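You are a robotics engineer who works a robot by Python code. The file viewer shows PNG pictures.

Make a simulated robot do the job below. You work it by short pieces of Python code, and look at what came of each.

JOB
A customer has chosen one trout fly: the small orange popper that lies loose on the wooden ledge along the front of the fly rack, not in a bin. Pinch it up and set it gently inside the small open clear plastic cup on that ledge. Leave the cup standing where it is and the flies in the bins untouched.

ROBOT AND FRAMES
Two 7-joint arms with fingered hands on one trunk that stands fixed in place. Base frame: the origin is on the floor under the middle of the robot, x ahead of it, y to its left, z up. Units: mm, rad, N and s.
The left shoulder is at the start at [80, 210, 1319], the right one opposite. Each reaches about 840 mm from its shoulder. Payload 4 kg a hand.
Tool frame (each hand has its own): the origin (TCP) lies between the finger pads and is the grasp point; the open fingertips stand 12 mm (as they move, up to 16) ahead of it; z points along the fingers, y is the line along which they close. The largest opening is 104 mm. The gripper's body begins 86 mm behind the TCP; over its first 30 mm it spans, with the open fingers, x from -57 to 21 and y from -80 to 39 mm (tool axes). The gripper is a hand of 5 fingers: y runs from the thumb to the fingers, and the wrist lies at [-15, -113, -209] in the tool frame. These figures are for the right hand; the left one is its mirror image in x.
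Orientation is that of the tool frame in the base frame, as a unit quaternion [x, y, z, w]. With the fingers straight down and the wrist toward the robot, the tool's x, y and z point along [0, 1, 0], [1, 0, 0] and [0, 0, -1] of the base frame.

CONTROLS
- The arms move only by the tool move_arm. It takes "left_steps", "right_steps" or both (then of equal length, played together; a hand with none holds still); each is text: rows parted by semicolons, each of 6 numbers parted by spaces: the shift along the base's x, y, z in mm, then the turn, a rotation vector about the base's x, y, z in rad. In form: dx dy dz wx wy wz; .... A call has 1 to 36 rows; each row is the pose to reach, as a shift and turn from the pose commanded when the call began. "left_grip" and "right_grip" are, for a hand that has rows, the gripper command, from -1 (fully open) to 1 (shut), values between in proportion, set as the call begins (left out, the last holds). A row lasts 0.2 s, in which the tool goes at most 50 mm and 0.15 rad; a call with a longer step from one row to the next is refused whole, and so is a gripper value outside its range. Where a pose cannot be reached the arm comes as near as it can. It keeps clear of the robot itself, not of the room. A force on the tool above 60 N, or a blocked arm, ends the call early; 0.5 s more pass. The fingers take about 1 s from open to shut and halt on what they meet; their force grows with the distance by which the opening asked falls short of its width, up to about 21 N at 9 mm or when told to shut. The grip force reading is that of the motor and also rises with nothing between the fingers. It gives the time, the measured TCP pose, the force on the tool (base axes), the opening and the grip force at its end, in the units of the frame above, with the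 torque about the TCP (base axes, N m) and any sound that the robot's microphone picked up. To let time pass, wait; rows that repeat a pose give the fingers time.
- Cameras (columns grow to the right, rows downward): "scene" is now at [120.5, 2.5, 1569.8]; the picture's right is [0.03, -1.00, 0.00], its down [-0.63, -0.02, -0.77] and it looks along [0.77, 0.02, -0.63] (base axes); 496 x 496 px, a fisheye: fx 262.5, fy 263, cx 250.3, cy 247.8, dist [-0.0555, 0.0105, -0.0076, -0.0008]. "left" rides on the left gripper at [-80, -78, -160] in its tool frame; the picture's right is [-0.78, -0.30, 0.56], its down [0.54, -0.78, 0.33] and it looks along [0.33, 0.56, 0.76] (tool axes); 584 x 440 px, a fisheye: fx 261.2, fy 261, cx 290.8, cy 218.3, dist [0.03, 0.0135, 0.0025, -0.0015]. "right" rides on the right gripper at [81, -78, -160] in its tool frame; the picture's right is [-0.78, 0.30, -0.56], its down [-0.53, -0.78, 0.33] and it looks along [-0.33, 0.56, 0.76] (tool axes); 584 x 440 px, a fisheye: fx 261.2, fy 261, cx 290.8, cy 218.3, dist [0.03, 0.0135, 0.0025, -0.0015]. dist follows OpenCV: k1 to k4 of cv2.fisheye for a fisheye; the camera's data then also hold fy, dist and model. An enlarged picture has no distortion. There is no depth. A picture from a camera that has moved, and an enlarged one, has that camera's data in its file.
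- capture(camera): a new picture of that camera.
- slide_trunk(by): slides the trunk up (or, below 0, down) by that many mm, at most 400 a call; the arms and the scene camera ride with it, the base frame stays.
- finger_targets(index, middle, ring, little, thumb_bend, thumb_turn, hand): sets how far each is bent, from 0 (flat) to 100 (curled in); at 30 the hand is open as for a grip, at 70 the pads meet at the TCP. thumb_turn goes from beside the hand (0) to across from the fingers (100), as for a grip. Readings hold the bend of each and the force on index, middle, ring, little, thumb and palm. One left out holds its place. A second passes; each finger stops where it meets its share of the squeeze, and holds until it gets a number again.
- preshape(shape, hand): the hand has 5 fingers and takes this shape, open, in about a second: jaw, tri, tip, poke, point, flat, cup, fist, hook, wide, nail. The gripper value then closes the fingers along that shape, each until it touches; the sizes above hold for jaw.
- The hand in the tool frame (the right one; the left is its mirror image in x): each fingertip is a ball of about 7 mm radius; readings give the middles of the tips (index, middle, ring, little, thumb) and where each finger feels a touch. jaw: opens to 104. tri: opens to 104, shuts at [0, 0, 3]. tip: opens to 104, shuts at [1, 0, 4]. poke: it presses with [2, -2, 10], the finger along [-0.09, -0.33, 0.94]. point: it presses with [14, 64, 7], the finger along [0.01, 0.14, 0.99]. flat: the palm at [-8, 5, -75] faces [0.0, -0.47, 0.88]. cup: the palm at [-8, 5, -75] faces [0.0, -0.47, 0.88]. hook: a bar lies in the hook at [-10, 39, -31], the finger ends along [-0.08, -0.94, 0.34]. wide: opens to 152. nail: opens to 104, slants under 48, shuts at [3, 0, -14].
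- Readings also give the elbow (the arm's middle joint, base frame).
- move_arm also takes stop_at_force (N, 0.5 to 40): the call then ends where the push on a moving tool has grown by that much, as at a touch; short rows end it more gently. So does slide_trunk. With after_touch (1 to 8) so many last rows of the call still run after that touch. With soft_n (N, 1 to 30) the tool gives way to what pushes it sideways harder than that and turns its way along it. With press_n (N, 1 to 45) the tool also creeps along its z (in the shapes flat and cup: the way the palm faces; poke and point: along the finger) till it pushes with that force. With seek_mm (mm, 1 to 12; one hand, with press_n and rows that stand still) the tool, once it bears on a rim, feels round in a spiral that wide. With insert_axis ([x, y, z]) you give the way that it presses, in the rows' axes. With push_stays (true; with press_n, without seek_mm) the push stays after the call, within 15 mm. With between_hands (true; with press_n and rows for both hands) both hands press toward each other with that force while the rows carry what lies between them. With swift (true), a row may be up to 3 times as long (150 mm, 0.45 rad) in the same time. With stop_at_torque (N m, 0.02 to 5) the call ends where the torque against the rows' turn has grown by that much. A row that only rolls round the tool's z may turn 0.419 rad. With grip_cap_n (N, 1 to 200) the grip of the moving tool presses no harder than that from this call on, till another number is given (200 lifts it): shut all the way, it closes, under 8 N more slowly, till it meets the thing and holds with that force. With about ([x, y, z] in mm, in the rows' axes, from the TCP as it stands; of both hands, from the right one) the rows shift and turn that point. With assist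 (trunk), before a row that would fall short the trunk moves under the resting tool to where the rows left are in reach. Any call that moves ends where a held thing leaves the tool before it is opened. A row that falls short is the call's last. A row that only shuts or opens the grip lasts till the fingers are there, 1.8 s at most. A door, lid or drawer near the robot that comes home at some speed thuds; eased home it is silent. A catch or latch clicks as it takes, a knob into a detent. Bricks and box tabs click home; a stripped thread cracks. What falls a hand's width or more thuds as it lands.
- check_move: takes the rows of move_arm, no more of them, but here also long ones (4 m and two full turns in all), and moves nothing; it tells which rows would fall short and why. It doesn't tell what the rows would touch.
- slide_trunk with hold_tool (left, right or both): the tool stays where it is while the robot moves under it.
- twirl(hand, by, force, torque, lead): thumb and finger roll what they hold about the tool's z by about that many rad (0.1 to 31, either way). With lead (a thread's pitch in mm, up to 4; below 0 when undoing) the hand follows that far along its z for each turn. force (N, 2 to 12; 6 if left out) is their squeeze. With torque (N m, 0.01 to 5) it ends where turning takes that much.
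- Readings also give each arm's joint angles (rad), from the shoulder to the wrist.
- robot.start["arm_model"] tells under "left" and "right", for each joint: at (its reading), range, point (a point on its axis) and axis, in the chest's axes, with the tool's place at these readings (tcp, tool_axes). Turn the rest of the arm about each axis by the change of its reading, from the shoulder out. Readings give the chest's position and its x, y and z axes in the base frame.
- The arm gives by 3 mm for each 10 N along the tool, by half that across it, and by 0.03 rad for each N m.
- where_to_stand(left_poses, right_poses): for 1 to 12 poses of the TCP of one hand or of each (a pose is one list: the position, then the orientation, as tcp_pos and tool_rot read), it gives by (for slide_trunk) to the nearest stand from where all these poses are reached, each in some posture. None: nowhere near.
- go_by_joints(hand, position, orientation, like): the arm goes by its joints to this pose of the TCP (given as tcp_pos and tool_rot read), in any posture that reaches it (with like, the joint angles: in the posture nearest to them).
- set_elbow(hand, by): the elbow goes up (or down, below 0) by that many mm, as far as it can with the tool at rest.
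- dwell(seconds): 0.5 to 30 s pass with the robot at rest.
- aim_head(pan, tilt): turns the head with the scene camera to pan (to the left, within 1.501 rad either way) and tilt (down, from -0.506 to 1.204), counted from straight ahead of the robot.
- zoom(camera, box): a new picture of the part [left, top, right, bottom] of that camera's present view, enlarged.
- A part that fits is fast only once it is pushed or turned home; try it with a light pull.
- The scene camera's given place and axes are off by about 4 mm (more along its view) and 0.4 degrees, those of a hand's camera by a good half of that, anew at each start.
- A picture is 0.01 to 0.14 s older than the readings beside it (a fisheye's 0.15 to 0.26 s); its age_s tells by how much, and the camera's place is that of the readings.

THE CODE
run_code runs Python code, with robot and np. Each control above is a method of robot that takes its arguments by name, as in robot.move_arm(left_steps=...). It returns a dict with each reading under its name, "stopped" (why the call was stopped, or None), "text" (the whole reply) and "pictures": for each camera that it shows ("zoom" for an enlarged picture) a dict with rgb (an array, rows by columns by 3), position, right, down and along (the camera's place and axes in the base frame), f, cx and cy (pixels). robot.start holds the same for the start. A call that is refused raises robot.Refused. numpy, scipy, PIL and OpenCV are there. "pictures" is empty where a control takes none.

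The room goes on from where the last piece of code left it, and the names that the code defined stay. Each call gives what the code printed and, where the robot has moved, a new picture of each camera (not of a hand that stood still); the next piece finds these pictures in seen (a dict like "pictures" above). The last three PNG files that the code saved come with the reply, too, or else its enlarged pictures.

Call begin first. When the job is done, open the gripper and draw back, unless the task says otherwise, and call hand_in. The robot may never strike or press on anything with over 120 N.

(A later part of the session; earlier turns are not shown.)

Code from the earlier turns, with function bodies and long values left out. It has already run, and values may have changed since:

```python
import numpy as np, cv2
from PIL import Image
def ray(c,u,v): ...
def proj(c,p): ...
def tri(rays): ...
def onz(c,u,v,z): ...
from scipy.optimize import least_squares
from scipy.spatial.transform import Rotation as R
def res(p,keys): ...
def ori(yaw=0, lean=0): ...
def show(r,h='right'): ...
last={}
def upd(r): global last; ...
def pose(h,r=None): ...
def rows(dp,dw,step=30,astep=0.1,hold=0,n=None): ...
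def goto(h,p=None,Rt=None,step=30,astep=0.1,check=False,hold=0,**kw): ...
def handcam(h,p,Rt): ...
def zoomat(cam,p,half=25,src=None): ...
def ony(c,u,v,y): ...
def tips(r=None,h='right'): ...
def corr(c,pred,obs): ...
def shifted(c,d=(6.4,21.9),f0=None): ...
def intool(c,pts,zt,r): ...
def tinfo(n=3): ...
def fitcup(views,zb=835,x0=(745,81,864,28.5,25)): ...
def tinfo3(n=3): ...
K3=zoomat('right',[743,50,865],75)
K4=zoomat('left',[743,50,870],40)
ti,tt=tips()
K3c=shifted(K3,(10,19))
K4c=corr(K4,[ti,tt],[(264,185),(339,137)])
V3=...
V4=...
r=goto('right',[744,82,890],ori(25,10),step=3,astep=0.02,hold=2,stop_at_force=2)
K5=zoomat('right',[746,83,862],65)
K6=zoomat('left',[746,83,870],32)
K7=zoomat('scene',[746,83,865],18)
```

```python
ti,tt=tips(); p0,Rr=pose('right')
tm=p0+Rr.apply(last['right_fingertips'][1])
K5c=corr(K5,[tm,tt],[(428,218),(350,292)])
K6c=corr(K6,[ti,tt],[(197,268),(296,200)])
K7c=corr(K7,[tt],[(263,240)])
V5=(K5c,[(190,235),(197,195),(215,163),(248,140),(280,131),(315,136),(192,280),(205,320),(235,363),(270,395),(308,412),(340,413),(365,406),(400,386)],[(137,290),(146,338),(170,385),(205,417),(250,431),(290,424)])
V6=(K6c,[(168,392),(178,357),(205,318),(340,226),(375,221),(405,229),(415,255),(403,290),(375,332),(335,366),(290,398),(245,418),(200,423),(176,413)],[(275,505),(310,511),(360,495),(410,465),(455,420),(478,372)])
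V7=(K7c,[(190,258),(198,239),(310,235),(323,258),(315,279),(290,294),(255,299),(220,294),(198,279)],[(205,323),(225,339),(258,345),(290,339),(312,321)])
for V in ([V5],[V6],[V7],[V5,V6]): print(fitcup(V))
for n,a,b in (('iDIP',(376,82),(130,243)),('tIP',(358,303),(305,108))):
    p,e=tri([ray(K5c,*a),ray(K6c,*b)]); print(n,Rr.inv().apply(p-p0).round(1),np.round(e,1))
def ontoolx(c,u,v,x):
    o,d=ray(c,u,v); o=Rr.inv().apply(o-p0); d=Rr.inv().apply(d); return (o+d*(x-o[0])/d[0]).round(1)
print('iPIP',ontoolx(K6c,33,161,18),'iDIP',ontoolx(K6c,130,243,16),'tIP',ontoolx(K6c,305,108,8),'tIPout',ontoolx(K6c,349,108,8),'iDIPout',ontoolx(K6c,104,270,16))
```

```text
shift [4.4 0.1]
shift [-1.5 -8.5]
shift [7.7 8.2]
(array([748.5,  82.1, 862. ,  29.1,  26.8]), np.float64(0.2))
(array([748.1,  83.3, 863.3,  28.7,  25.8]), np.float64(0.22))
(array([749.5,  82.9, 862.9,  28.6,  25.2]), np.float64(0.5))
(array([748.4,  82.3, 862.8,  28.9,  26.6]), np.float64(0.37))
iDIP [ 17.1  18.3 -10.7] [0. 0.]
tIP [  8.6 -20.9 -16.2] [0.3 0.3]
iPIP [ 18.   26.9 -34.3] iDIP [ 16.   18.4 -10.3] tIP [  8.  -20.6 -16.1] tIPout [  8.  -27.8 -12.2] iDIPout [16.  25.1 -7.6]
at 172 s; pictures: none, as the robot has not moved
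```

```python
from scipy.optimize import minimize
def spheres(op=0):
    S=[]
    def seg(a,b,ra,rb,n=8):
        for t in np.linspace(0,1,n): S.append((np.array(a)*(1-t)+np.array(b)*t,ra*(1-t)+rb*t))
    for x,dy in ((8.6,0),(-8.4,-0.5)):
        seg([x,10.3+dy+op,4.2],[x,18.4+dy+op,-10.5],7.3,7.8); seg([x,18.4+dy+op,-10.5],[x,28+dy+op*.6,-34],7.8,8.8)
        for s in (-1,1): S.append((np.array([x+s*4,18.4+dy+op,-10.5]),6.5))
        S.append((np.array([x,15+dy+op,8.5]),3.5))
    seg([0,-12-op,3.5],[0,-21-op,-16],8,8.8); seg([0,-21-op,-16],[0,-34,-48],8.8,10)
    for s in (-1,1): S.append((np.array([s*4,-21-op,-16]),7.5))
    S.append((np.array([0,-18-op,8]),4))
    return S
cup=np.array([748.5,82.5]); zr=863
def clear(p,Rt,op):
    m=1e9
    for c,rad in spheres(op):
        q=np.array(p)+Rt.apply(c); rr=np.hypot(*(q[:2]-cup))
        a=np.array([28.0,zr]); b=np.array([25.2,837]); w=np.array([rr,q[2]])
        t=np.clip((w-a)@(b-a)/((b-a)@(b-a)),0,1); d=np.linalg.norm(w-a-t*(b-a))
        if q[2]<zr and rr>a[0]+t*(b[0]-a[0]): d=-d
        m=min(m,d-rad)
    return m
for lean in (10,6):
  for z in (866,864,862,860,858,856,854):
    s=minimize(lambda xy:-clear([xy[0],xy[1],z],ori(25,lean),2),[750,83],method='Nelder-Mead',options=dict(xatol=.1,fatol=.02,initial_simplex=[[750,83],[752,83],[750,85]]))
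    print(lean,z,s.x.round(1),'open',round(-s.fun,1),'shut',round(clear([*s.x,z],ori(25,lean),0),1))
```

```text
10 866 [749.9  82.4] open 3.1 shut 4.9
10 864 [750.4  82.7] open 2.4 shut 4.1
10 862 [751.   82.9] open 1.7 shut 3.4
10 860 [751.4  83.2] open 0.9 shut 2.4
10 858 [751.7  83.2] open -0.1 shut 1.5
10 856 [752.   83.5] open -1.0 shut 0.6
10 854 [752.2  83.5] open -1.9 shut -0.3
6 866 [749.5  82.3] open 3.8 shut 5.5
6 864 [749.9  82.6] open 3.0 shut 4.6
6 862 [750.   82.6] open 2.1 shut 3.7
6 860 [750.3  82.6] open 1.2 shut 2.8
6 858 [750.4  82.7] open 0.3 shut 1.9
6 856 [750.6  82.8] open -0.7 shut 0.9
6 854 [750.7  83. ] open -1.6 shut -0.4
at 172 s; pictures: none, as the robot has not moved
```

```python
r=goto('right',[750.3,82.8,882],ori(25,9),step=2,astep=0.02,hold=2,stop_at_force=1.5); print(r['stopped'])
r=upd(robot.dwell(seconds=0.6)); print(r['right_tcp_pos'])
r=goto('right',[750.5,82.8,868],ori(25,9),step=1.5,astep=0.02,hold=2,stop_at_force=1.5); print(r['stopped']); tinfo3(2); print(last['right_joint angles'])
K8=zoomat('right',[748,83,858],60)
K9=zoomat('left',[748,83,862],28)
K10=zoomat('scene',[748,83,860],18)
```

```text
None
[750.4, 83.2, 882.4]
None
tcp [750.2, 83.5, 867.8] w 5.1 ff [1.5, 2.4, 0.0, 0.0, 3.9, 0.0] F [-0.04, 0.11, 0.01]
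   0 tip [8.4, 10.3, 4.2] contact [7.1, 4.8, 4.0] normal [-1.3, -5.5, -0.3]
   1 tip [-8.6, 7.9, 4.4] contact [-5.7, 3.8, 5.1] normal [2.9, -4.1, 0.7]
   4 tip [0.1, -12.1, 3.0] contact [-0.1, -6.2, 4.1] normal [-0.2, 5.8, 1.1]
[-0.34, 1.337, -0.234, 0.339, 0.248, -0.859, -0.024]
at 178 s; pictures: scene, right, 343_zoom.png, 345_zoom.png, 347_zoom.png
```

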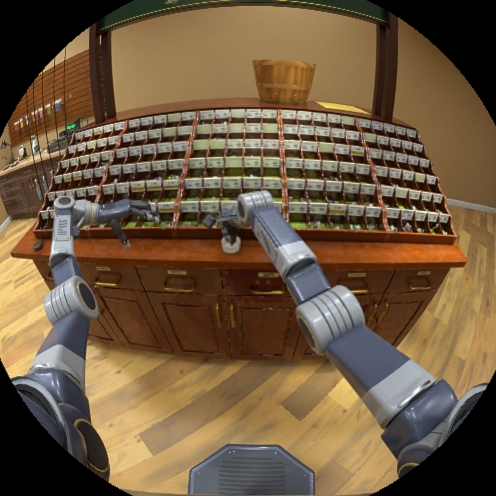

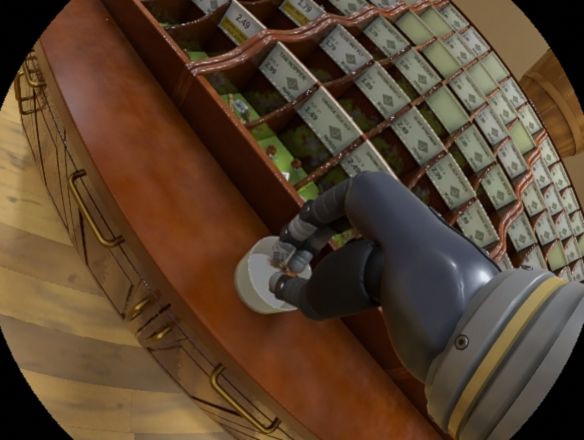

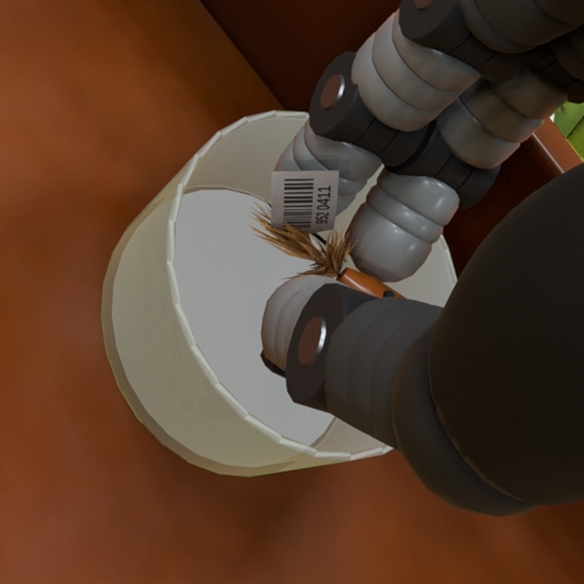

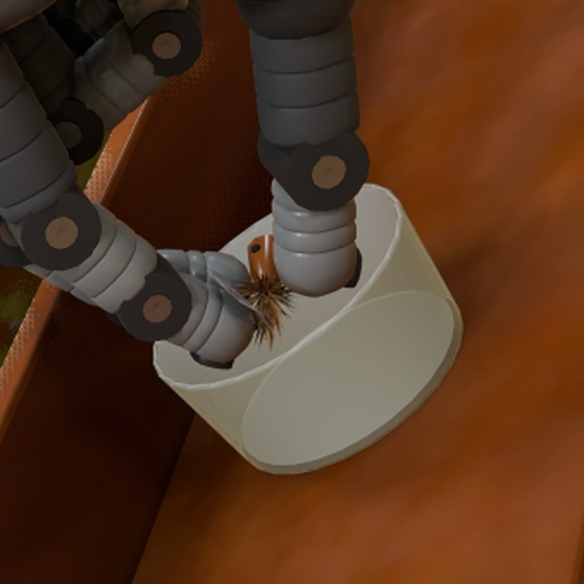

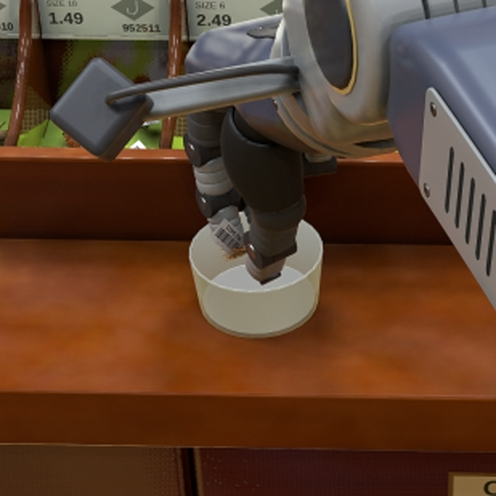

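```python
p0,Rr=pose('right')
pins=[p0+Rr.apply([17.1,18.3,-10.7]),p0+Rr.apply([8.6,-20.9,-16.2])]
K8c=corr(K8,pins,[(332,91),(312,341)])
K9c=corr(K9,pins,[(156,308),(329,172)])
V8=(K8c,[(171,225),(180,185),(196,152),(222,130),(248,117),(280,111),(170,265),(178,305),(198,350),(222,388),(250,418),(285,442),(320,454),(355,456),(388,449),(456,280),(442,238)],[(102,310),(107,355),(127,400),(160,443),(200,468),(245,476),(290,470)])
V9=(K9c,[(153,350),(158,375),(180,388),(215,385),(255,370),(295,345),(375,265),(395,235),(401,210),(392,191),(368,184),(240,235),(268,215)],[(255,468),(285,475),(330,465),(380,438),(425,398),(455,355),(463,325)])
for V in ([V8],[V9],[V8,V9]): print(fitcup(V))
```

```text
shift [ 5.  14.1]
shift [  1.9 -10.1]
(array([749.6,  83. , 862.7,  29.2,  27. ]), np.float64(0.2))
(array([749.7,  82.6, 863.3,  28.7,  26.2]), np.float64(0.5))
(array([749.1,  83. , 863.5,  28.9,  26.2]), np.float64(0.52))
at 178 s; pictures: none, as the robot has not moved
```

```python
cup=np.array([749.5,83.0])
for z in (860,858.5,857):
    s=minimize(lambda xy:-clear([xy[0],xy[1],z],ori(25,9),1.5),[750,83],method='Nelder-Mead',options=dict(xatol=.1,fatol=.02,initial_simplex=[[750,83],[752,83],[750,85]]))
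    print(z,s.x.round(1),round(-s.fun,1))
r=goto('right',[752.0,83.4,859],None,step=1,hold=2,stop_at_force=1); print(r['stopped']); tinfo3(2); print(last['right_joint angles'])
p0,Rr=pose('right'); print('clear',clear(p0,Rr,0),clear(p0,Rr,1.5))
K11=zoomat('right',[748,83,855],60)
K12=zoomat('left',[748,83,862],28)
K13=zoomat('scene',[748,83,860],18)
```

```text
860 [752.1  83.5] 1.4
858.5 [752.3  83.6] 0.7
857 [752.4  83.7] 0.0
stopped in row 10 (right hand): the force on the tool changed by as much as was asked; the commanded pose now lies on the row's line, as far along as the tool got
tcp [751.3, 83.3, 861.9] w 4.9 ff [1.6, 3.3, 0.0, 0.0, 4.4, 0.0] F [-0.39, -0.3, 1.13]
   0 tip [8.4, 10.3, 4.2] contact [6.8, 4.6, 4.1] normal [-1.7, -5.7, -0.1]
   1 tip [-8.6, 7.9, 4.4] contact [-6.2, 4.3, 4.8] normal [2.4, -3.6, 0.4]
   4 tip [0.1, -12.1, 3.0] contact [-0.2, -7.1, 4.3] normal [-0.4, 5.0, 1.3]
[-0.342, 1.339, -0.232, 0.314, 0.25, -0.836, -0.033]
clear 3.137437749736298 1.7754352883206597
at 182 s; pictures: scene, right, 353_zoom.png, 355_zoom.png, 357_zoom.png
```

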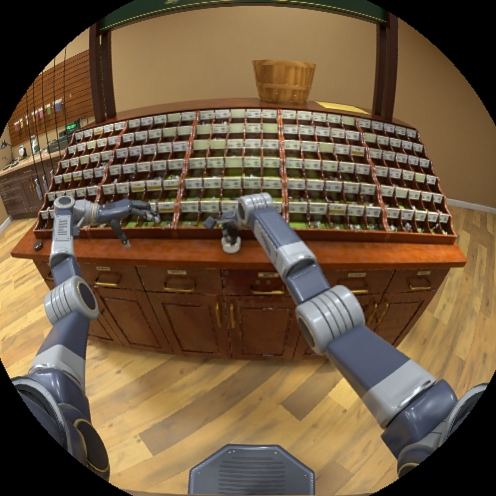

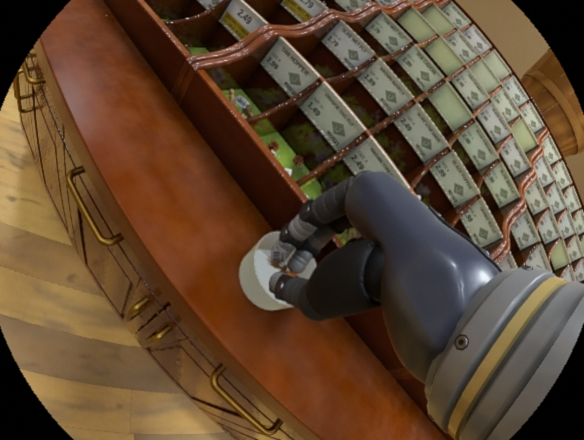

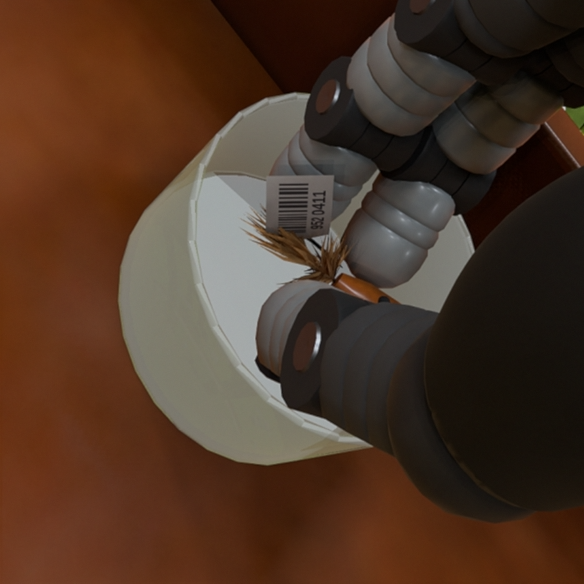

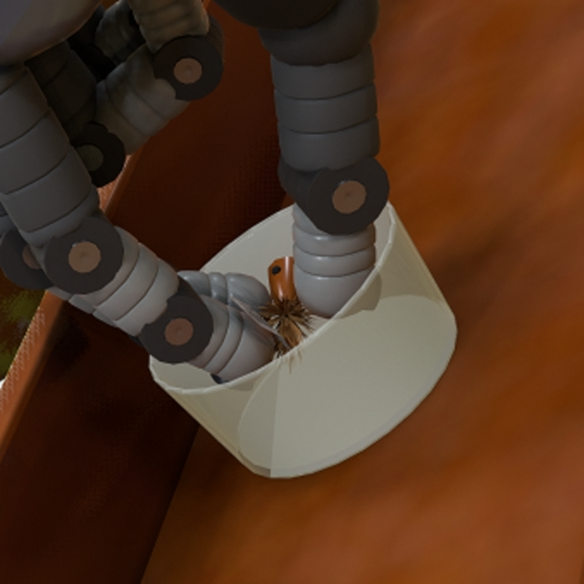

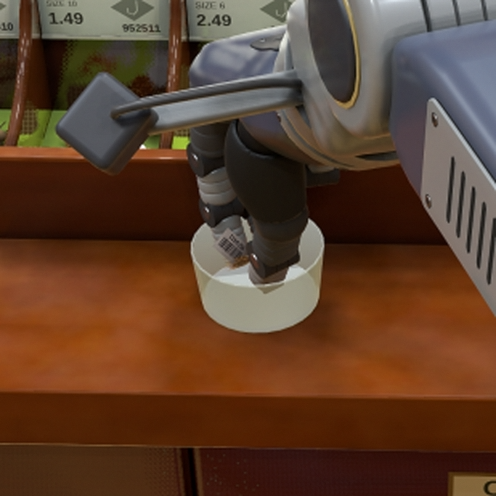

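```python
r=upd(robot.move_arm(right_steps='-0.5 0 1.5 0 0 0; -1.5 0 3 0 0 0; -2.5 -0.3 4 0 0 0; -3 -0.4 4 0 0 0; -3 -0.4 4 0 0 0; -3 -0.4 4 0 0 0')); print(r['stopped']); tinfo3(2)
K14=zoomat('right',[748,83,855],60)
K15=zoomat('left',[748,83,862],28)
K16=zoomat('scene',[748,83,860],18)
```

```text
None
tcp [749.4, 82.1, 865.5] w 3.1 ff [1.3, 2.7, 0.1, 0.1, 3.9, 0.0] F [0.46, 0.15, -0.05]
   0 tip [8.4, 10.3, 4.2] contact [7.0, 5.2, 3.8] normal [-1.4, -5.2, -0.4]
   1 tip [-7.6, 8.3, 3.5] contact [-6.0, 4.2, 5.1] normal [1.6, -4.1, 1.6]
   4 tip [-0.4, -11.9, 4.4] contact [-0.6, -6.6, 4.3] normal [-0.2, 5.3, -0.1]
at 184 s; pictures: scene, right, 363_zoom.png, 365_zoom.png, 367_zoom.png
```

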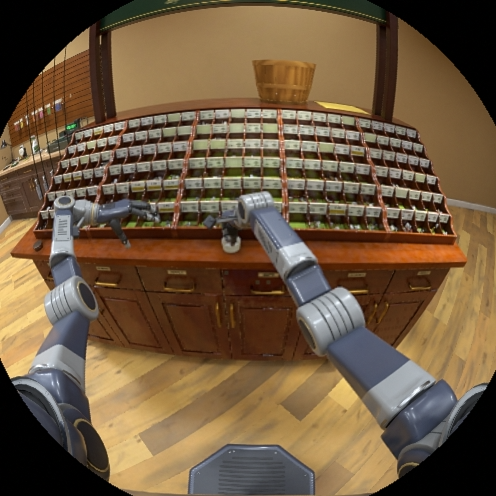

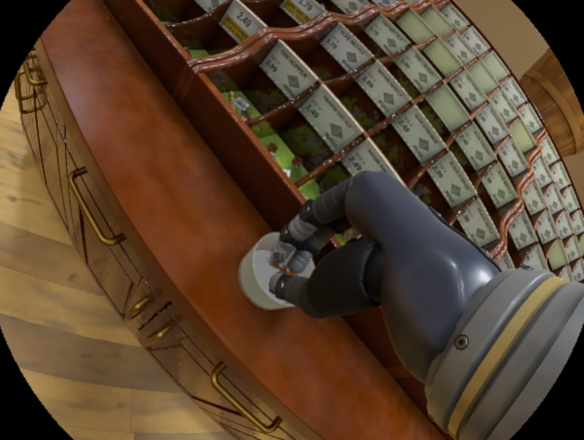

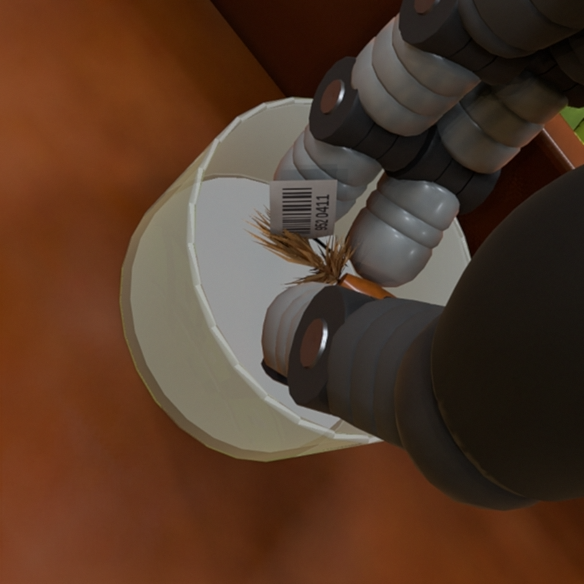

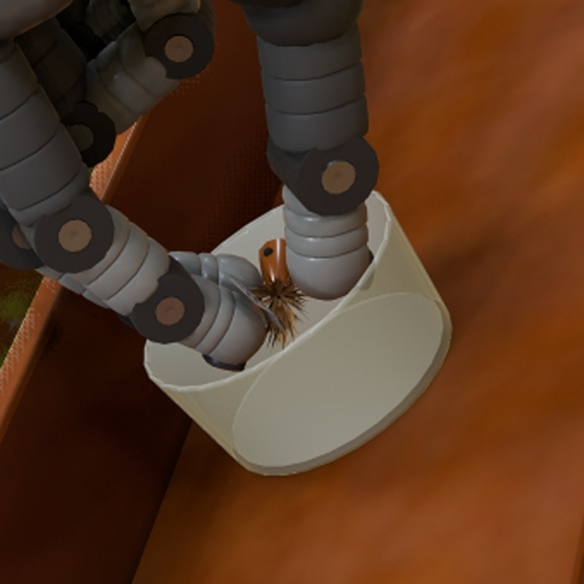

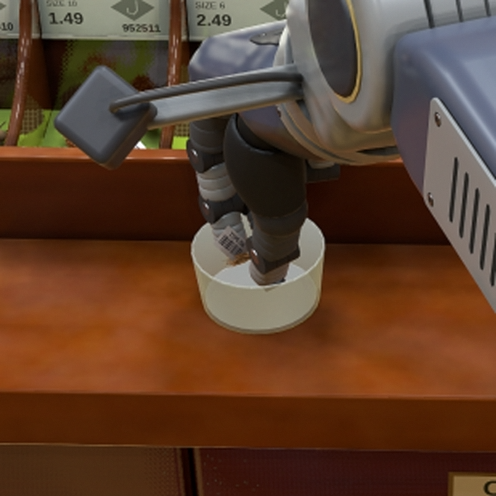

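```python
p0,Rr=pose('right')
pins=[p0+Rr.apply([17.1,18.3,-10.7]),p0+Rr.apply([8.6,-20.9,-16.2])]
K14c=corr(K14,pins,[(332,96),(314,344)])
K15c=corr(K15,pins,[(169,311),(338,177)])
V14=(K14c,[(191,215),(198,175),(213,140),(238,116),(265,103),(295,98),(190,250),(198,292),(218,335),(243,375),(270,404),(305,427),(340,437),(375,439),(470,258),(458,222)],[(121,290),(126,335),(147,385),(180,427),(220,453),(265,461),(305,454)])
V15=(K15c,[(145,352),(150,377),(170,390),(205,387),(245,370),(280,348),(365,275),(383,240),(388,212),(378,192),(225,240),(275,208)],[(245,468),(275,476),(320,466),(370,440),(415,400),(445,357),(453,328)])
for V in ([V14],[V15],[V14,V15]): print(fitcup(V))
def fitc(views,z,rad,idx):
    def res(p):
        return [np.hypot(*(onz(v[0],*uv,z)[:2]-p))-rad for v in views for uv in v[idx]]
    s=least_squares(res,[750,83]); return s.x.round(1)
print('now rim',fitc([V14,V15],863.3,28.9,1),'base',fitc([V14,V15],835,26.2,2))
print('before rim',fitc([V8,V9],863.3,28.9,1),'base',fitc([V8,V9],835,26.2,2))
print('iPIP',ontoolx(K15c,73,234,18),'mPIP',ontoolx(K15c,21,240,0),ontoolx(K15c,21,240,-2))
im=Image.fromarray(K6['rgb'][100:340,0:300]).resize((900,720),Image.LANCZOS); im.save('k6.png')
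im=Image.fromarray(K15['rgb'][170:420,0:430]).resize((1290,750),Image.LANCZOS); im.save('k15.png')
im=Image.fromarray(K14['rgb'][0:480,170:584]).resize((828,960),Image.LANCZOS); im.save('k14.png')
```

```text
shift [3.  8.8]
shift [ 1.1 -8.8]
(array([752. ,  82. , 862.8,  29.4,  26.8]), np.float64(0.18))
(array([751.8,  81.8, 863.5,  28.7,  26.1]), np.float64(0.44))
(array([751.4,  82. , 863.7,  29. ,  26.1]), np.float64(0.45))
now rim [751.6  81.9] base [751.5  81.7]
before rim [749.3  83. ] base [749.1  82.6]
iPIP [ 18.   27.2 -34.4] mPIP [  0.   39.4 -30.5] [ -2.   39.7 -29.7]
at 184 s; pictures: k6.png, k15.png, k14.png
```

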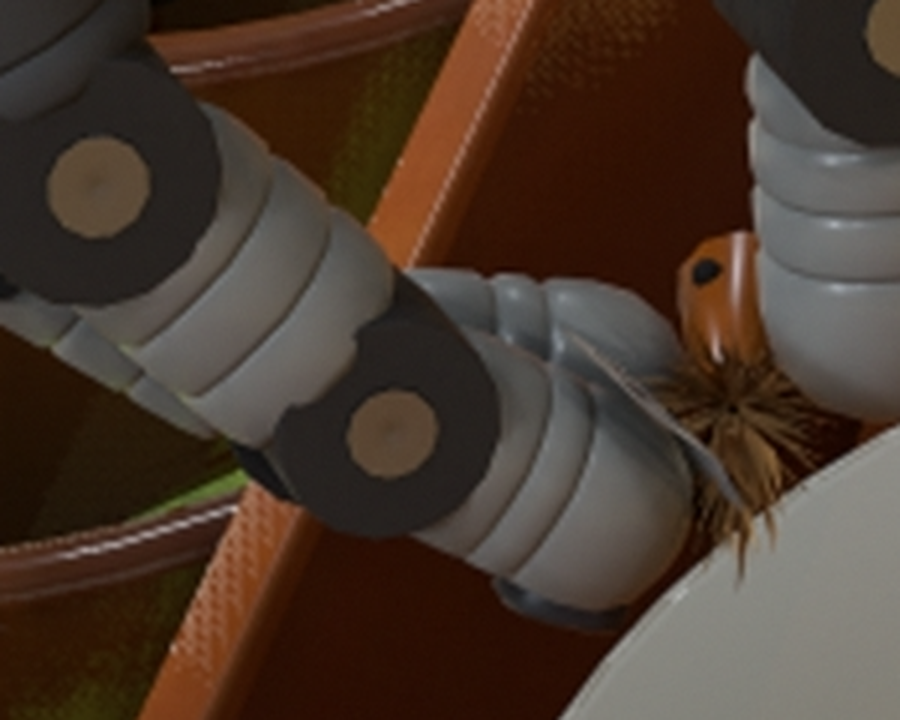

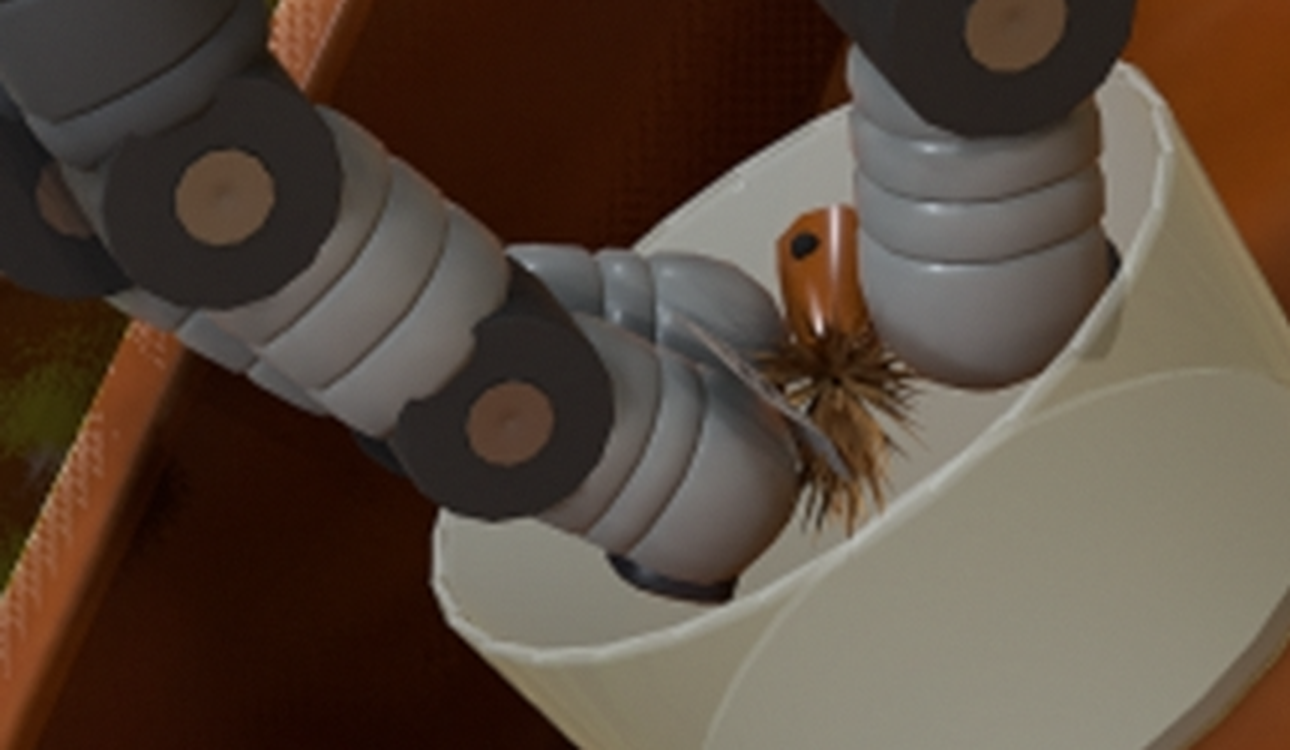

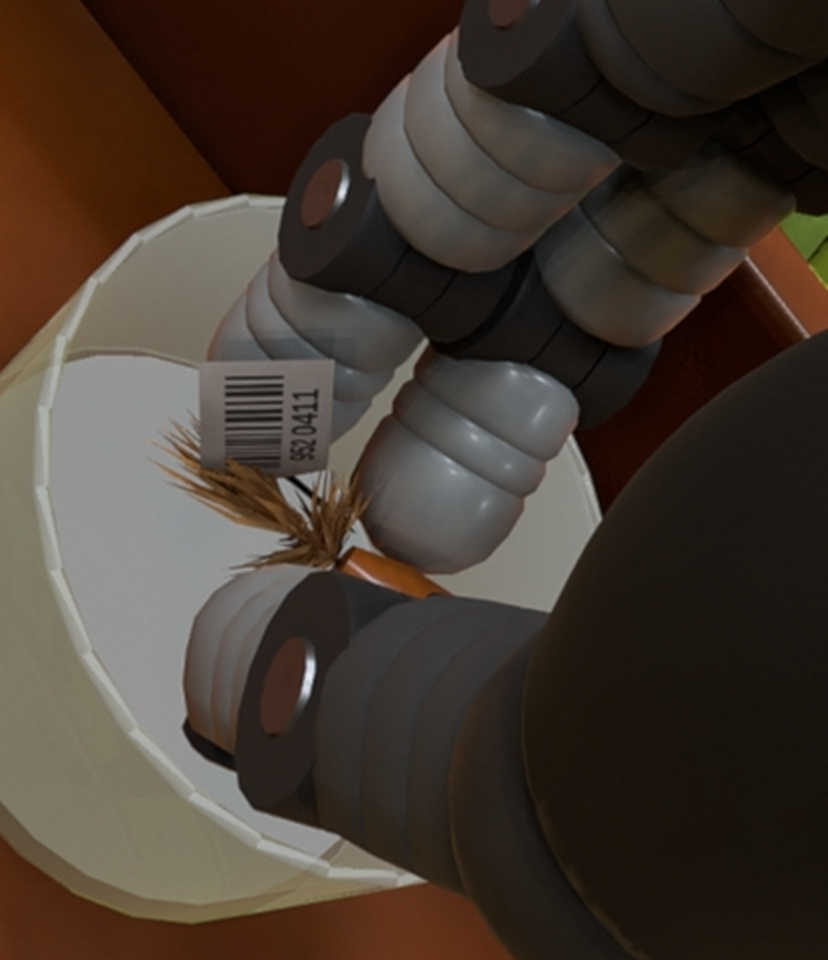

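```python
print('mDIP outer',ontoolx(K15c,119,317,-1),ontoolx(K15c,128,326,-1),'iDIP outer',ontoolx(K15c,133,318,16),'m mid outer',ontoolx(K15c,85,298,-8.4),ontoolx(K15c,45,272,-8.4))
def spheres(op=0,md=(22.5,-7.0)):
    S=[]
    def seg(a,b,ra,rb,n=8):
        for t in np.linspace(0,1,n): S.append((np.array(a,float)*(1-t)+np.array(b,float)*t,ra*(1-t)+rb*t))
    for x,tp,dp,pp in ((8.6,(10.3,4.2),(18.4,-10.5),(27.2,-34.4)),(-8.4,(8.2,4.2),md,(39.5,-30))):
        seg([x,*tp],[x,*dp],7.3,7.8); seg([x,*dp],[x,*pp],7.8,8.6)
        for s in (-1,1): S.append((np.array([x+s*3,*dp]),7.0))
    seg([0,-12-op,3.5],[0,-21-op*.7,-16],8,8.8); seg([0,-21-op*.7,-16],[0,-34,-48],8.8,10)
    for s in (-1,1): S.append((np.array([s*3,-21-op*.7,-16]),8))
    S.append((np.array([0,-18-op,8]),4))
    return S
cup=np.array([749.3,83.0]); zr=863.3
print('at the touch',clear([751.3,83.3,861.9],ori(25,9),0))
cup=np.array([751.6,81.9]); print('now',clear(p0,Rr,0),clear(p0,Rr,4.4))
def ori3(yaw,lean,roll): return ori(yaw,lean)*R.from_euler('y',roll,degrees=True)
def parts(p,Rt,op):
    S=spheres(op); out=[]
    for sl in (slice(0,18),slice(18,36),slice(36,None)):
        m=1e9
        for c,rad in S[sl]:
            q=np.array(p)+Rt.apply(c); rr=np.hypot(*(q[:2]-cup)); a=np.array([28.0,zr]); b=np.array([25.2,837]); w=np.array([rr,q[2]])
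            t=np.clip((w-a)@(b-a)/((b-a)@(b-a)),0,1); m=min(m,np.linalg.norm(w-a-t*(b-a))-rad)
        out.append(round(m,1))
    return out
print(parts(p0,Rr,0))
for lean in (9,15,22):
  for roll in (-10,0,10):
    Rt=ori3(25,lean,roll)
    for z in (863,860):
        s=minimize(lambda xy:-clear([xy[0],xy[1],z],Rt,4.4),[752,82],method='Nelder-Mead',options=dict(xatol=.15,fatol=.03,initial_simplex=[[752,82],[754,82],[752,84]]))
        print(lean,roll,z,s.x.round(1),round(-s.fun,1),parts([*s.x,z],Rt,4.4))
```

```text
mDIP outer [-1.  29.9 -5.2] [-1.  29.2 -2.5] iDIP outer [ 16.   25.2 -11.9] m mid outer [-8.4 35.2 -9. ] [ -8.4  39.8 -18.2]
at the touch 0.6918997045095114
now 2.1223036934435893 -1.3349042354598755
[np.float64(6.9), np.float64(6.3), np.float64(2.1)]
9 -10 863 [754.8  83.1] 1.8 [np.float64(1.8), np.float64(1.8), np.float64(1.8)]
9 -10 860 [754.4  84. ] 0.1 [np.float64(0.1), np.float64(0.1), np.float64(0.1)]
9 0 863 [753.2  85.7] 1.5 [np.float64(1.5), np.float64(1.5), np.float64(1.5)]
9 0 860 [752.7  86.6] -0.4 [np.float64(0.0), np.float64(-0.4), np.float64(-0.4)]
9 10 863 [751.8  87.4] 0.9 [np.float64(1.1), np.float64(0.9), np.float64(0.9)]
9 10 860 [751.3  88.4] -1.0 [np.float64(-0.1), np.float64(-1.0), np.float64(-1.0)]
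15 -10 863 [757.  83.] 1.3 [np.float64(1.4), np.float64(1.4), np.float64(1.3)]
15 -10 860 [757.   83.9] -0.3 [np.float64(-0.2), np.float64(-0.3), np.float64(-0.3)]
15 0 863 [755.7  85.1] 1.2 [np.float64(1.2), np.float64(1.2), np.float64(1.2)]
15 0 860 [755.5  86.4] -0.5 [np.float64(-0.4), np.float64(-0.5), np.float64(-0.5)]
15 10 863 [754.4  86.9] 0.8 [np.float64(0.9), np.float64(0.8), np.float64(0.8)]
15 10 860 [753.9  88.6] -1.0 [np.float64(-0.8), np.float64(-1.0), np.float64(-1.0)]
22 -10 863 [759.5  83. ] 0.3 [np.float64(0.3), np.float64(0.4), np.float64(0.3)]
22 -10 860 [759.8  83.9] -1.2 [np.float64(-1.1), np.float64(-1.2), np.float64(-1.2)]
22 0 863 [758.5  84.8] 0.2 [np.float64(0.3), np.float64(0.3), np.float64(0.2)]
22 0 860 [758.4  86.2] -1.2 [np.float64(-1.2), np.float64(-1.2), np.float64(-1.2)]
22 10 863 [757.4  86.5] -0.1 [np.float64(-0.0), np.float64(-0.0), np.float64(-0.1)]
22 10 860 [757.   88.1] -1.6 [np.float64(-1.6), np.float64(-1.6), np.float64(-1.6)]
at 184 s; pictures: none, as the robot has not moved
```

```python
r=goto('right',[752.0,83.7,865.2],None,step=0.7,hold=3,stop_at_force=0.8); print(r['stopped']); tinfo3(2)
r=upd(robot.move_arm(right_steps='0 0 0 0 0 0; 0 0 0 0 0 0; 0 0 0 0 0 0',grip_cap_n=1.2)); print(r['stopped']); tinfo3(2); print(last['right_bend'])
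K17=zoomat('right',[750,83,855],60)
K18=zoomat('left',[748,83,862],28)
```

```text
None
tcp [750.7, 82.9, 865.1] w 3.1 ff [1.6, 2.7, 0.0, 0.0, 4.0, 0.0] F [-0.09, 0.12, -0.42]
   0 tip [8.4, 10.3, 4.2] contact [7.4, 5.2, 4.0] normal [-1.0, -5.1, -0.2]
   1 tip [-7.9, 9.0, 4.4] contact [-6.5, 3.8, 5.1] normal [1.4, -5.2, 0.7]
   4 tip [-0.4, -11.9, 4.4] contact [-1.0, -6.0, 4.2] normal [-0.6, 5.9, -0.2]
None
tcp [750.7, 82.9, 865.1] w 3.3 ff [0.9, 1.7, 0.0, 0.0, 2.6, 0.0] F [-0.06, 0.03, -0.07]
   0 tip [9.3, 10.5, 3.7] contact [8.0, 5.0, 3.8] normal [-1.2, -5.5, 0.1]
   1 tip [-9.2, 8.9, 4.8] contact [-6.0, 4.1, 4.9] normal [3.1, -4.8, 0.1]
   4 tip [-0.4, -11.9, 4.4] contact [-0.4, -6.1, 5.0] normal [0.0, 5.8, 0.6]
[67.0, 68.0, 97.0, 98.0, 69.0, 100.0]
at 189 s; pictures: scene, 376_zoom.png, 378_zoom.png
```

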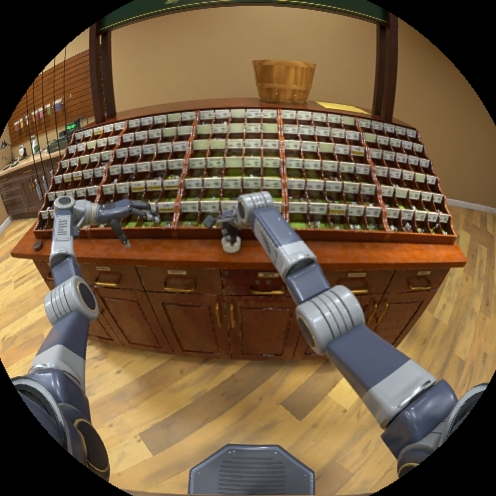

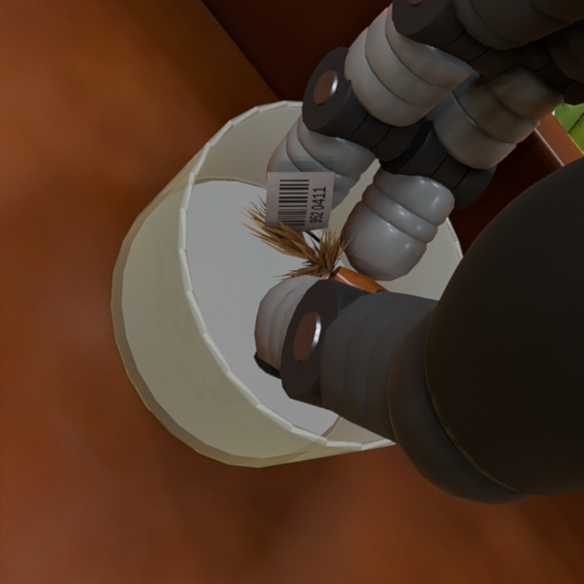

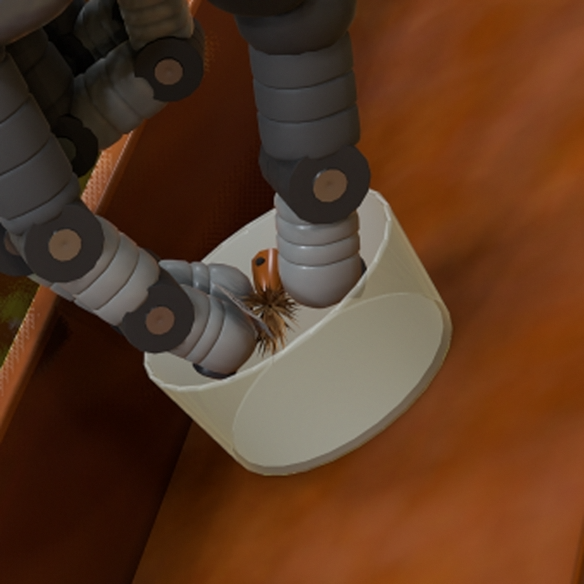

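```python
for b in (66,64.5,63):
    r=upd(robot.finger_targets(thumb_bend=b,hand='right'))
    print(b,r['stopped'],r['right_bend'],r['right_finger forces'],r['right_fingertips'][0],r['right_fingertips'][1],r['right_fingertips'][4],r['right_force'],r.get('right_touch'),[k for k in r if 'sound' in k])
    if max(r['right_finger forces'])<0.25: break
r=upd(robot.dwell(seconds=1)); print(r['right_finger forces'],r.get('right_mean force'))
K19=zoomat('right',[750,83,855],60)
K20=zoomat('left',[748,83,862],28)
K21=zoomat('scene',[748,83,860],18)
```

```text
66 None [67.0, 67.0, 97.0, 98.0, 68.0, 100.0] [0.1, 0.0, 0.0, 0.1, 0.0, 0.1] [9.3, 10.5, 3.7] [-9.2, 8.9, 4.8] [0.9, -13.4, 3.8] [0.3, -1.0, -0.4] None []
[0.1, 0.2, 0.0, 0.0, 0.1, 0.0] [0.0, 0.24, 0.14]
at 191 s; pictures: scene, right, 383_zoom.png, 385_zoom.png, 387_zoom.png
```

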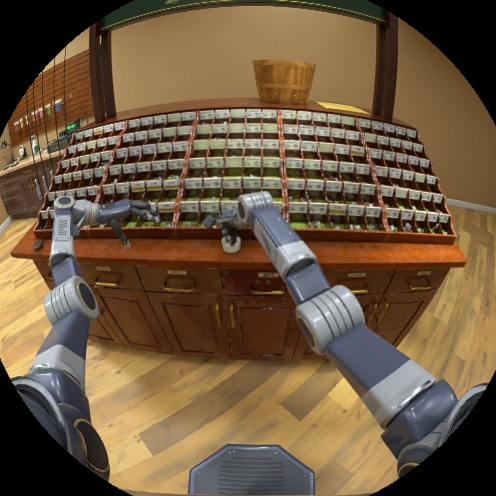

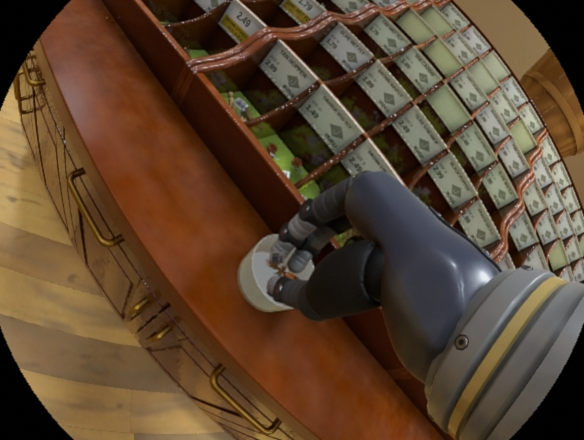

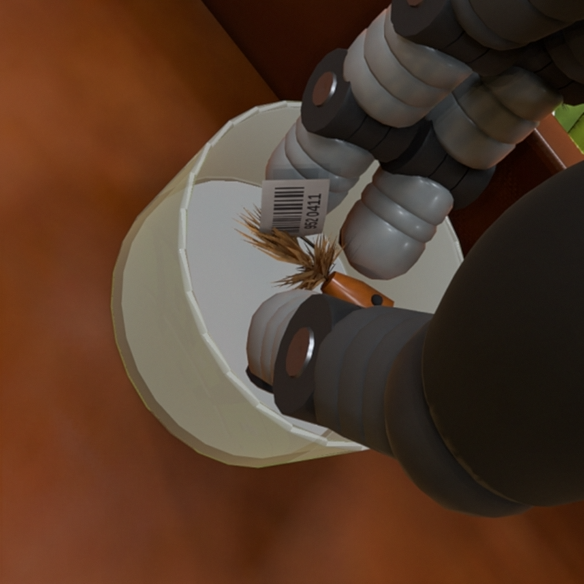

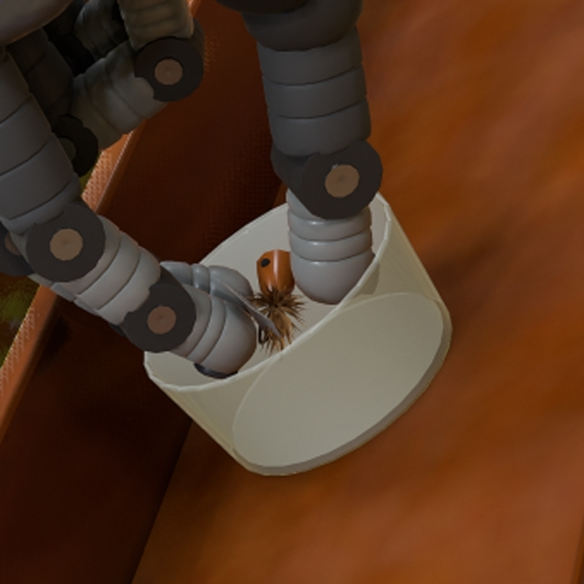

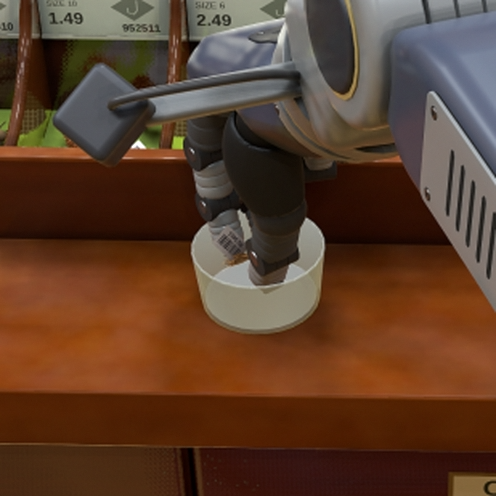

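```python
r=upd(robot.finger_targets(thumb_bend=64.5,hand='right'))
print(r['stopped'],r['right_bend'],r['right_finger forces'],r['right_fingertips'][0],r['right_fingertips'][1],r['right_fingertips'][4],r['right_force'],r.get('right_touch'))
print([l for l in r['text'].split('\n') if 'sound' in l.lower()])
r=upd(robot.dwell(seconds=1)); print(r['right_finger forces'],r.get('right_mean force'))
K19=zoomat('right',[750,83,855],60)
K20=zoomat('left',[748,83,862],28)
K21=zoomat('scene',[748,83,860],18)
```

```text
None [67.0, 67.0, 97.0, 98.0, 68.0, 100.0] [0.0, 0.1, 0.0, 0.0, 0.1, 0.1] [8.7, 10.4, 3.6] [-9.2, 8.9, 4.8] [0.9, -13.4, 3.8] [0.3, 0.9, -0.7] None
[]
[0.0, 0.2, 0.1, 0.0, 0.1, 0.0] [0.07, 0.17, -0.33]
at 193 s; pictures: scene, 392_zoom.png, 394_zoom.png, 396_zoom.png
```

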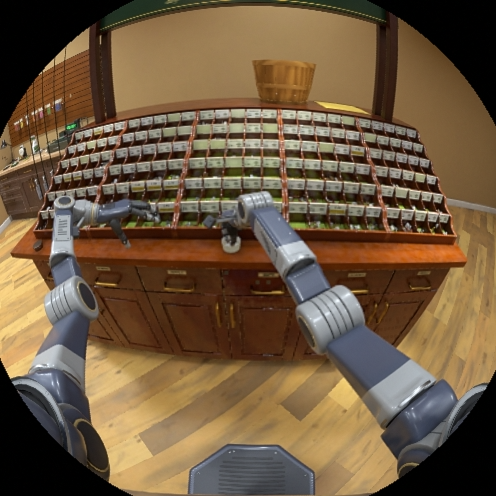

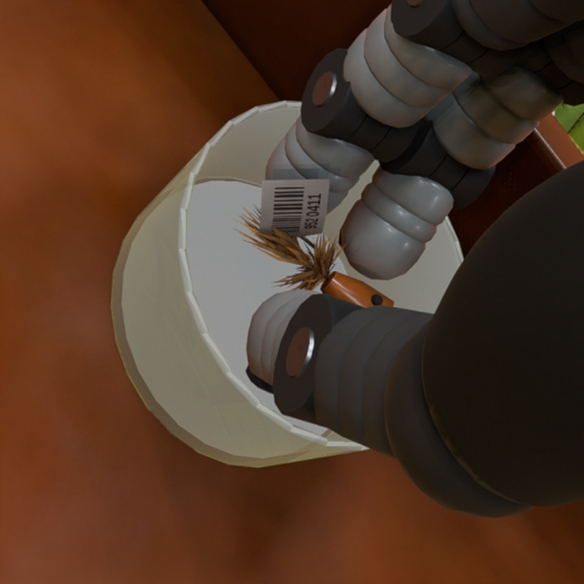

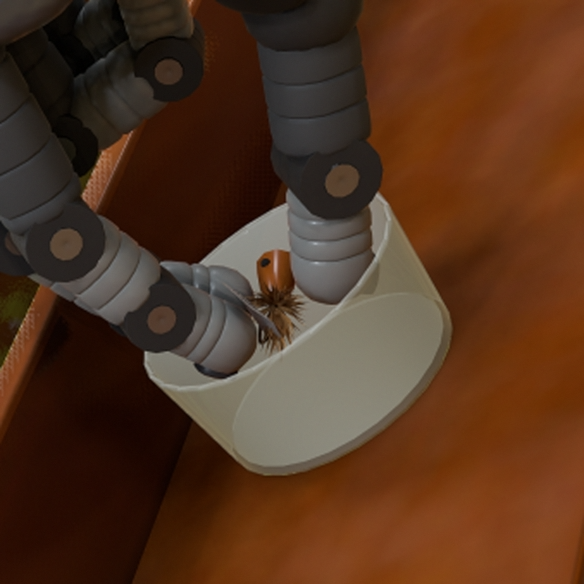

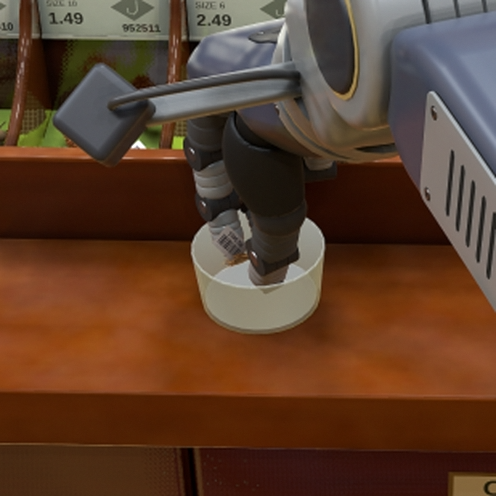

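```python
r=upd(robot.finger_targets(thumb_bend=63,hand='right'))
print(r['stopped'],r['right_bend'],r['right_finger forces'],r['right_fingertips'][0],r['right_fingertips'][1],r['right_fingertips'][4],r['right_force'],r.get('right_touch'))
print([l for l in r['text'].split('\n') if 'sound' in l.lower()])
r=upd(robot.dwell(seconds=1)); print(r['right_finger forces'],r.get('right_mean force'))
K19=zoomat('right',[750,83,855],60)
K20=zoomat('left',[748,83,862],28)
K21=zoomat('scene',[748,83,860],18)
```

```text
None [67.0, 67.0, 97.0, 98.0, 68.0, 100.0] [0.0, 0.1, 0.0, 0.1, 0.0, 0.1] [8.7, 10.4, 3.6] [-9.2, 8.9, 4.8] [0.9, -13.4, 3.8] [-0.2, -0.2, 0.6] None
[]
[0.1, 0.1, 0.0, 0.0, 0.1, 0.0] [-0.23, -0.1, 0.35]
at 195 s; pictures: scene, 401_zoom.png, 403_zoom.png, 405_zoom.png
```

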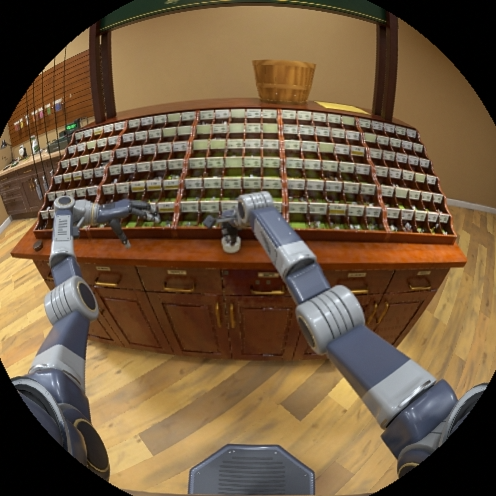

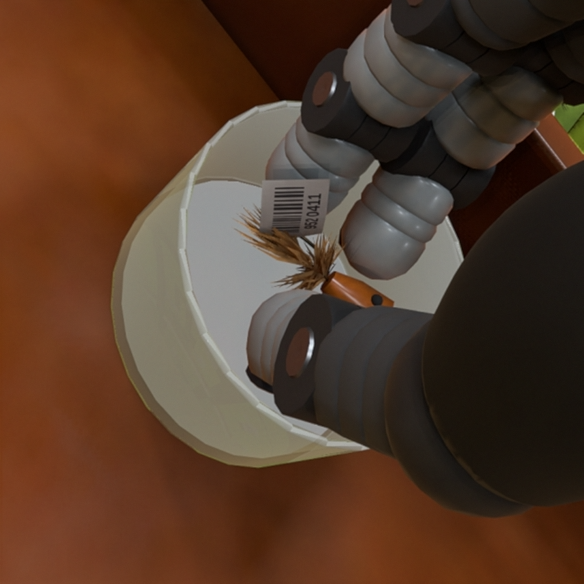

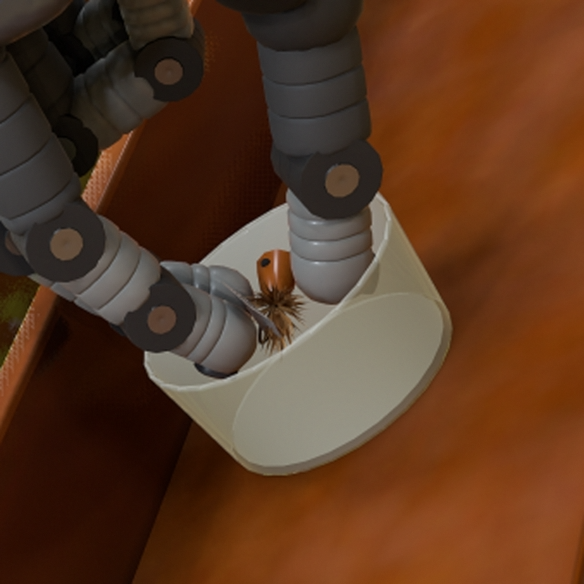

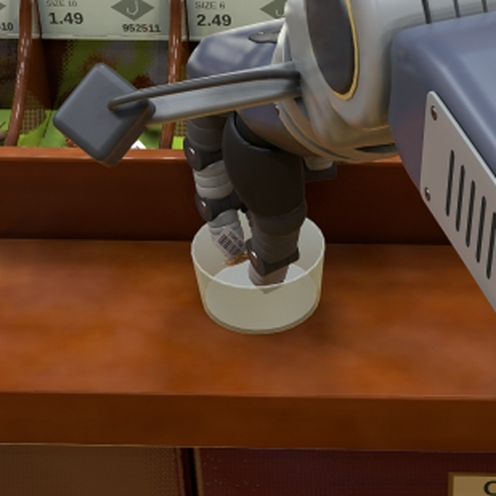

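```python
r=upd(robot.finger_targets(thumb_bend=67,index=64.5,hand='right'))
print(r['stopped'],r['right_bend'],r['right_finger forces'],r['right_fingertips'][0],r['right_fingertips'][1],r['right_fingertips'][4],r['right_force'],r.get('right_touch'))
print([l for l in r['text'].split('\n') if 'sound' in l.lower()])
r=upd(robot.dwell(seconds=1)); print(r['right_finger forces'],r.get('right_mean force'))
K19=zoomat('right',[750,83,855],60)
K20=zoomat('left',[748,83,862],28)
K21=zoomat('scene',[748,83,860],18)
```

```text
None [65.0, 67.0, 97.0, 98.0, 68.0, 100.0] [0.0, 0.4, 0.0, 0.1, 0.4, 0.1] [9.7, 12.6, 4.3] [-9.2, 8.9, 4.8] [-0.4, -13.2, 4.6] [-0.3, -0.7, 0.2] [None, [-6.2, 4.2, 5.6], None, None, [-1.4, -5.7, 5.2]]
[]
[0.1, 0.0, 0.1, 0.0, 0.2, 0.0] [0.13, -0.1, 0.02]
at 197 s; pictures: scene, right, 410_zoom.png, 412_zoom.png, 414_zoom.png
```

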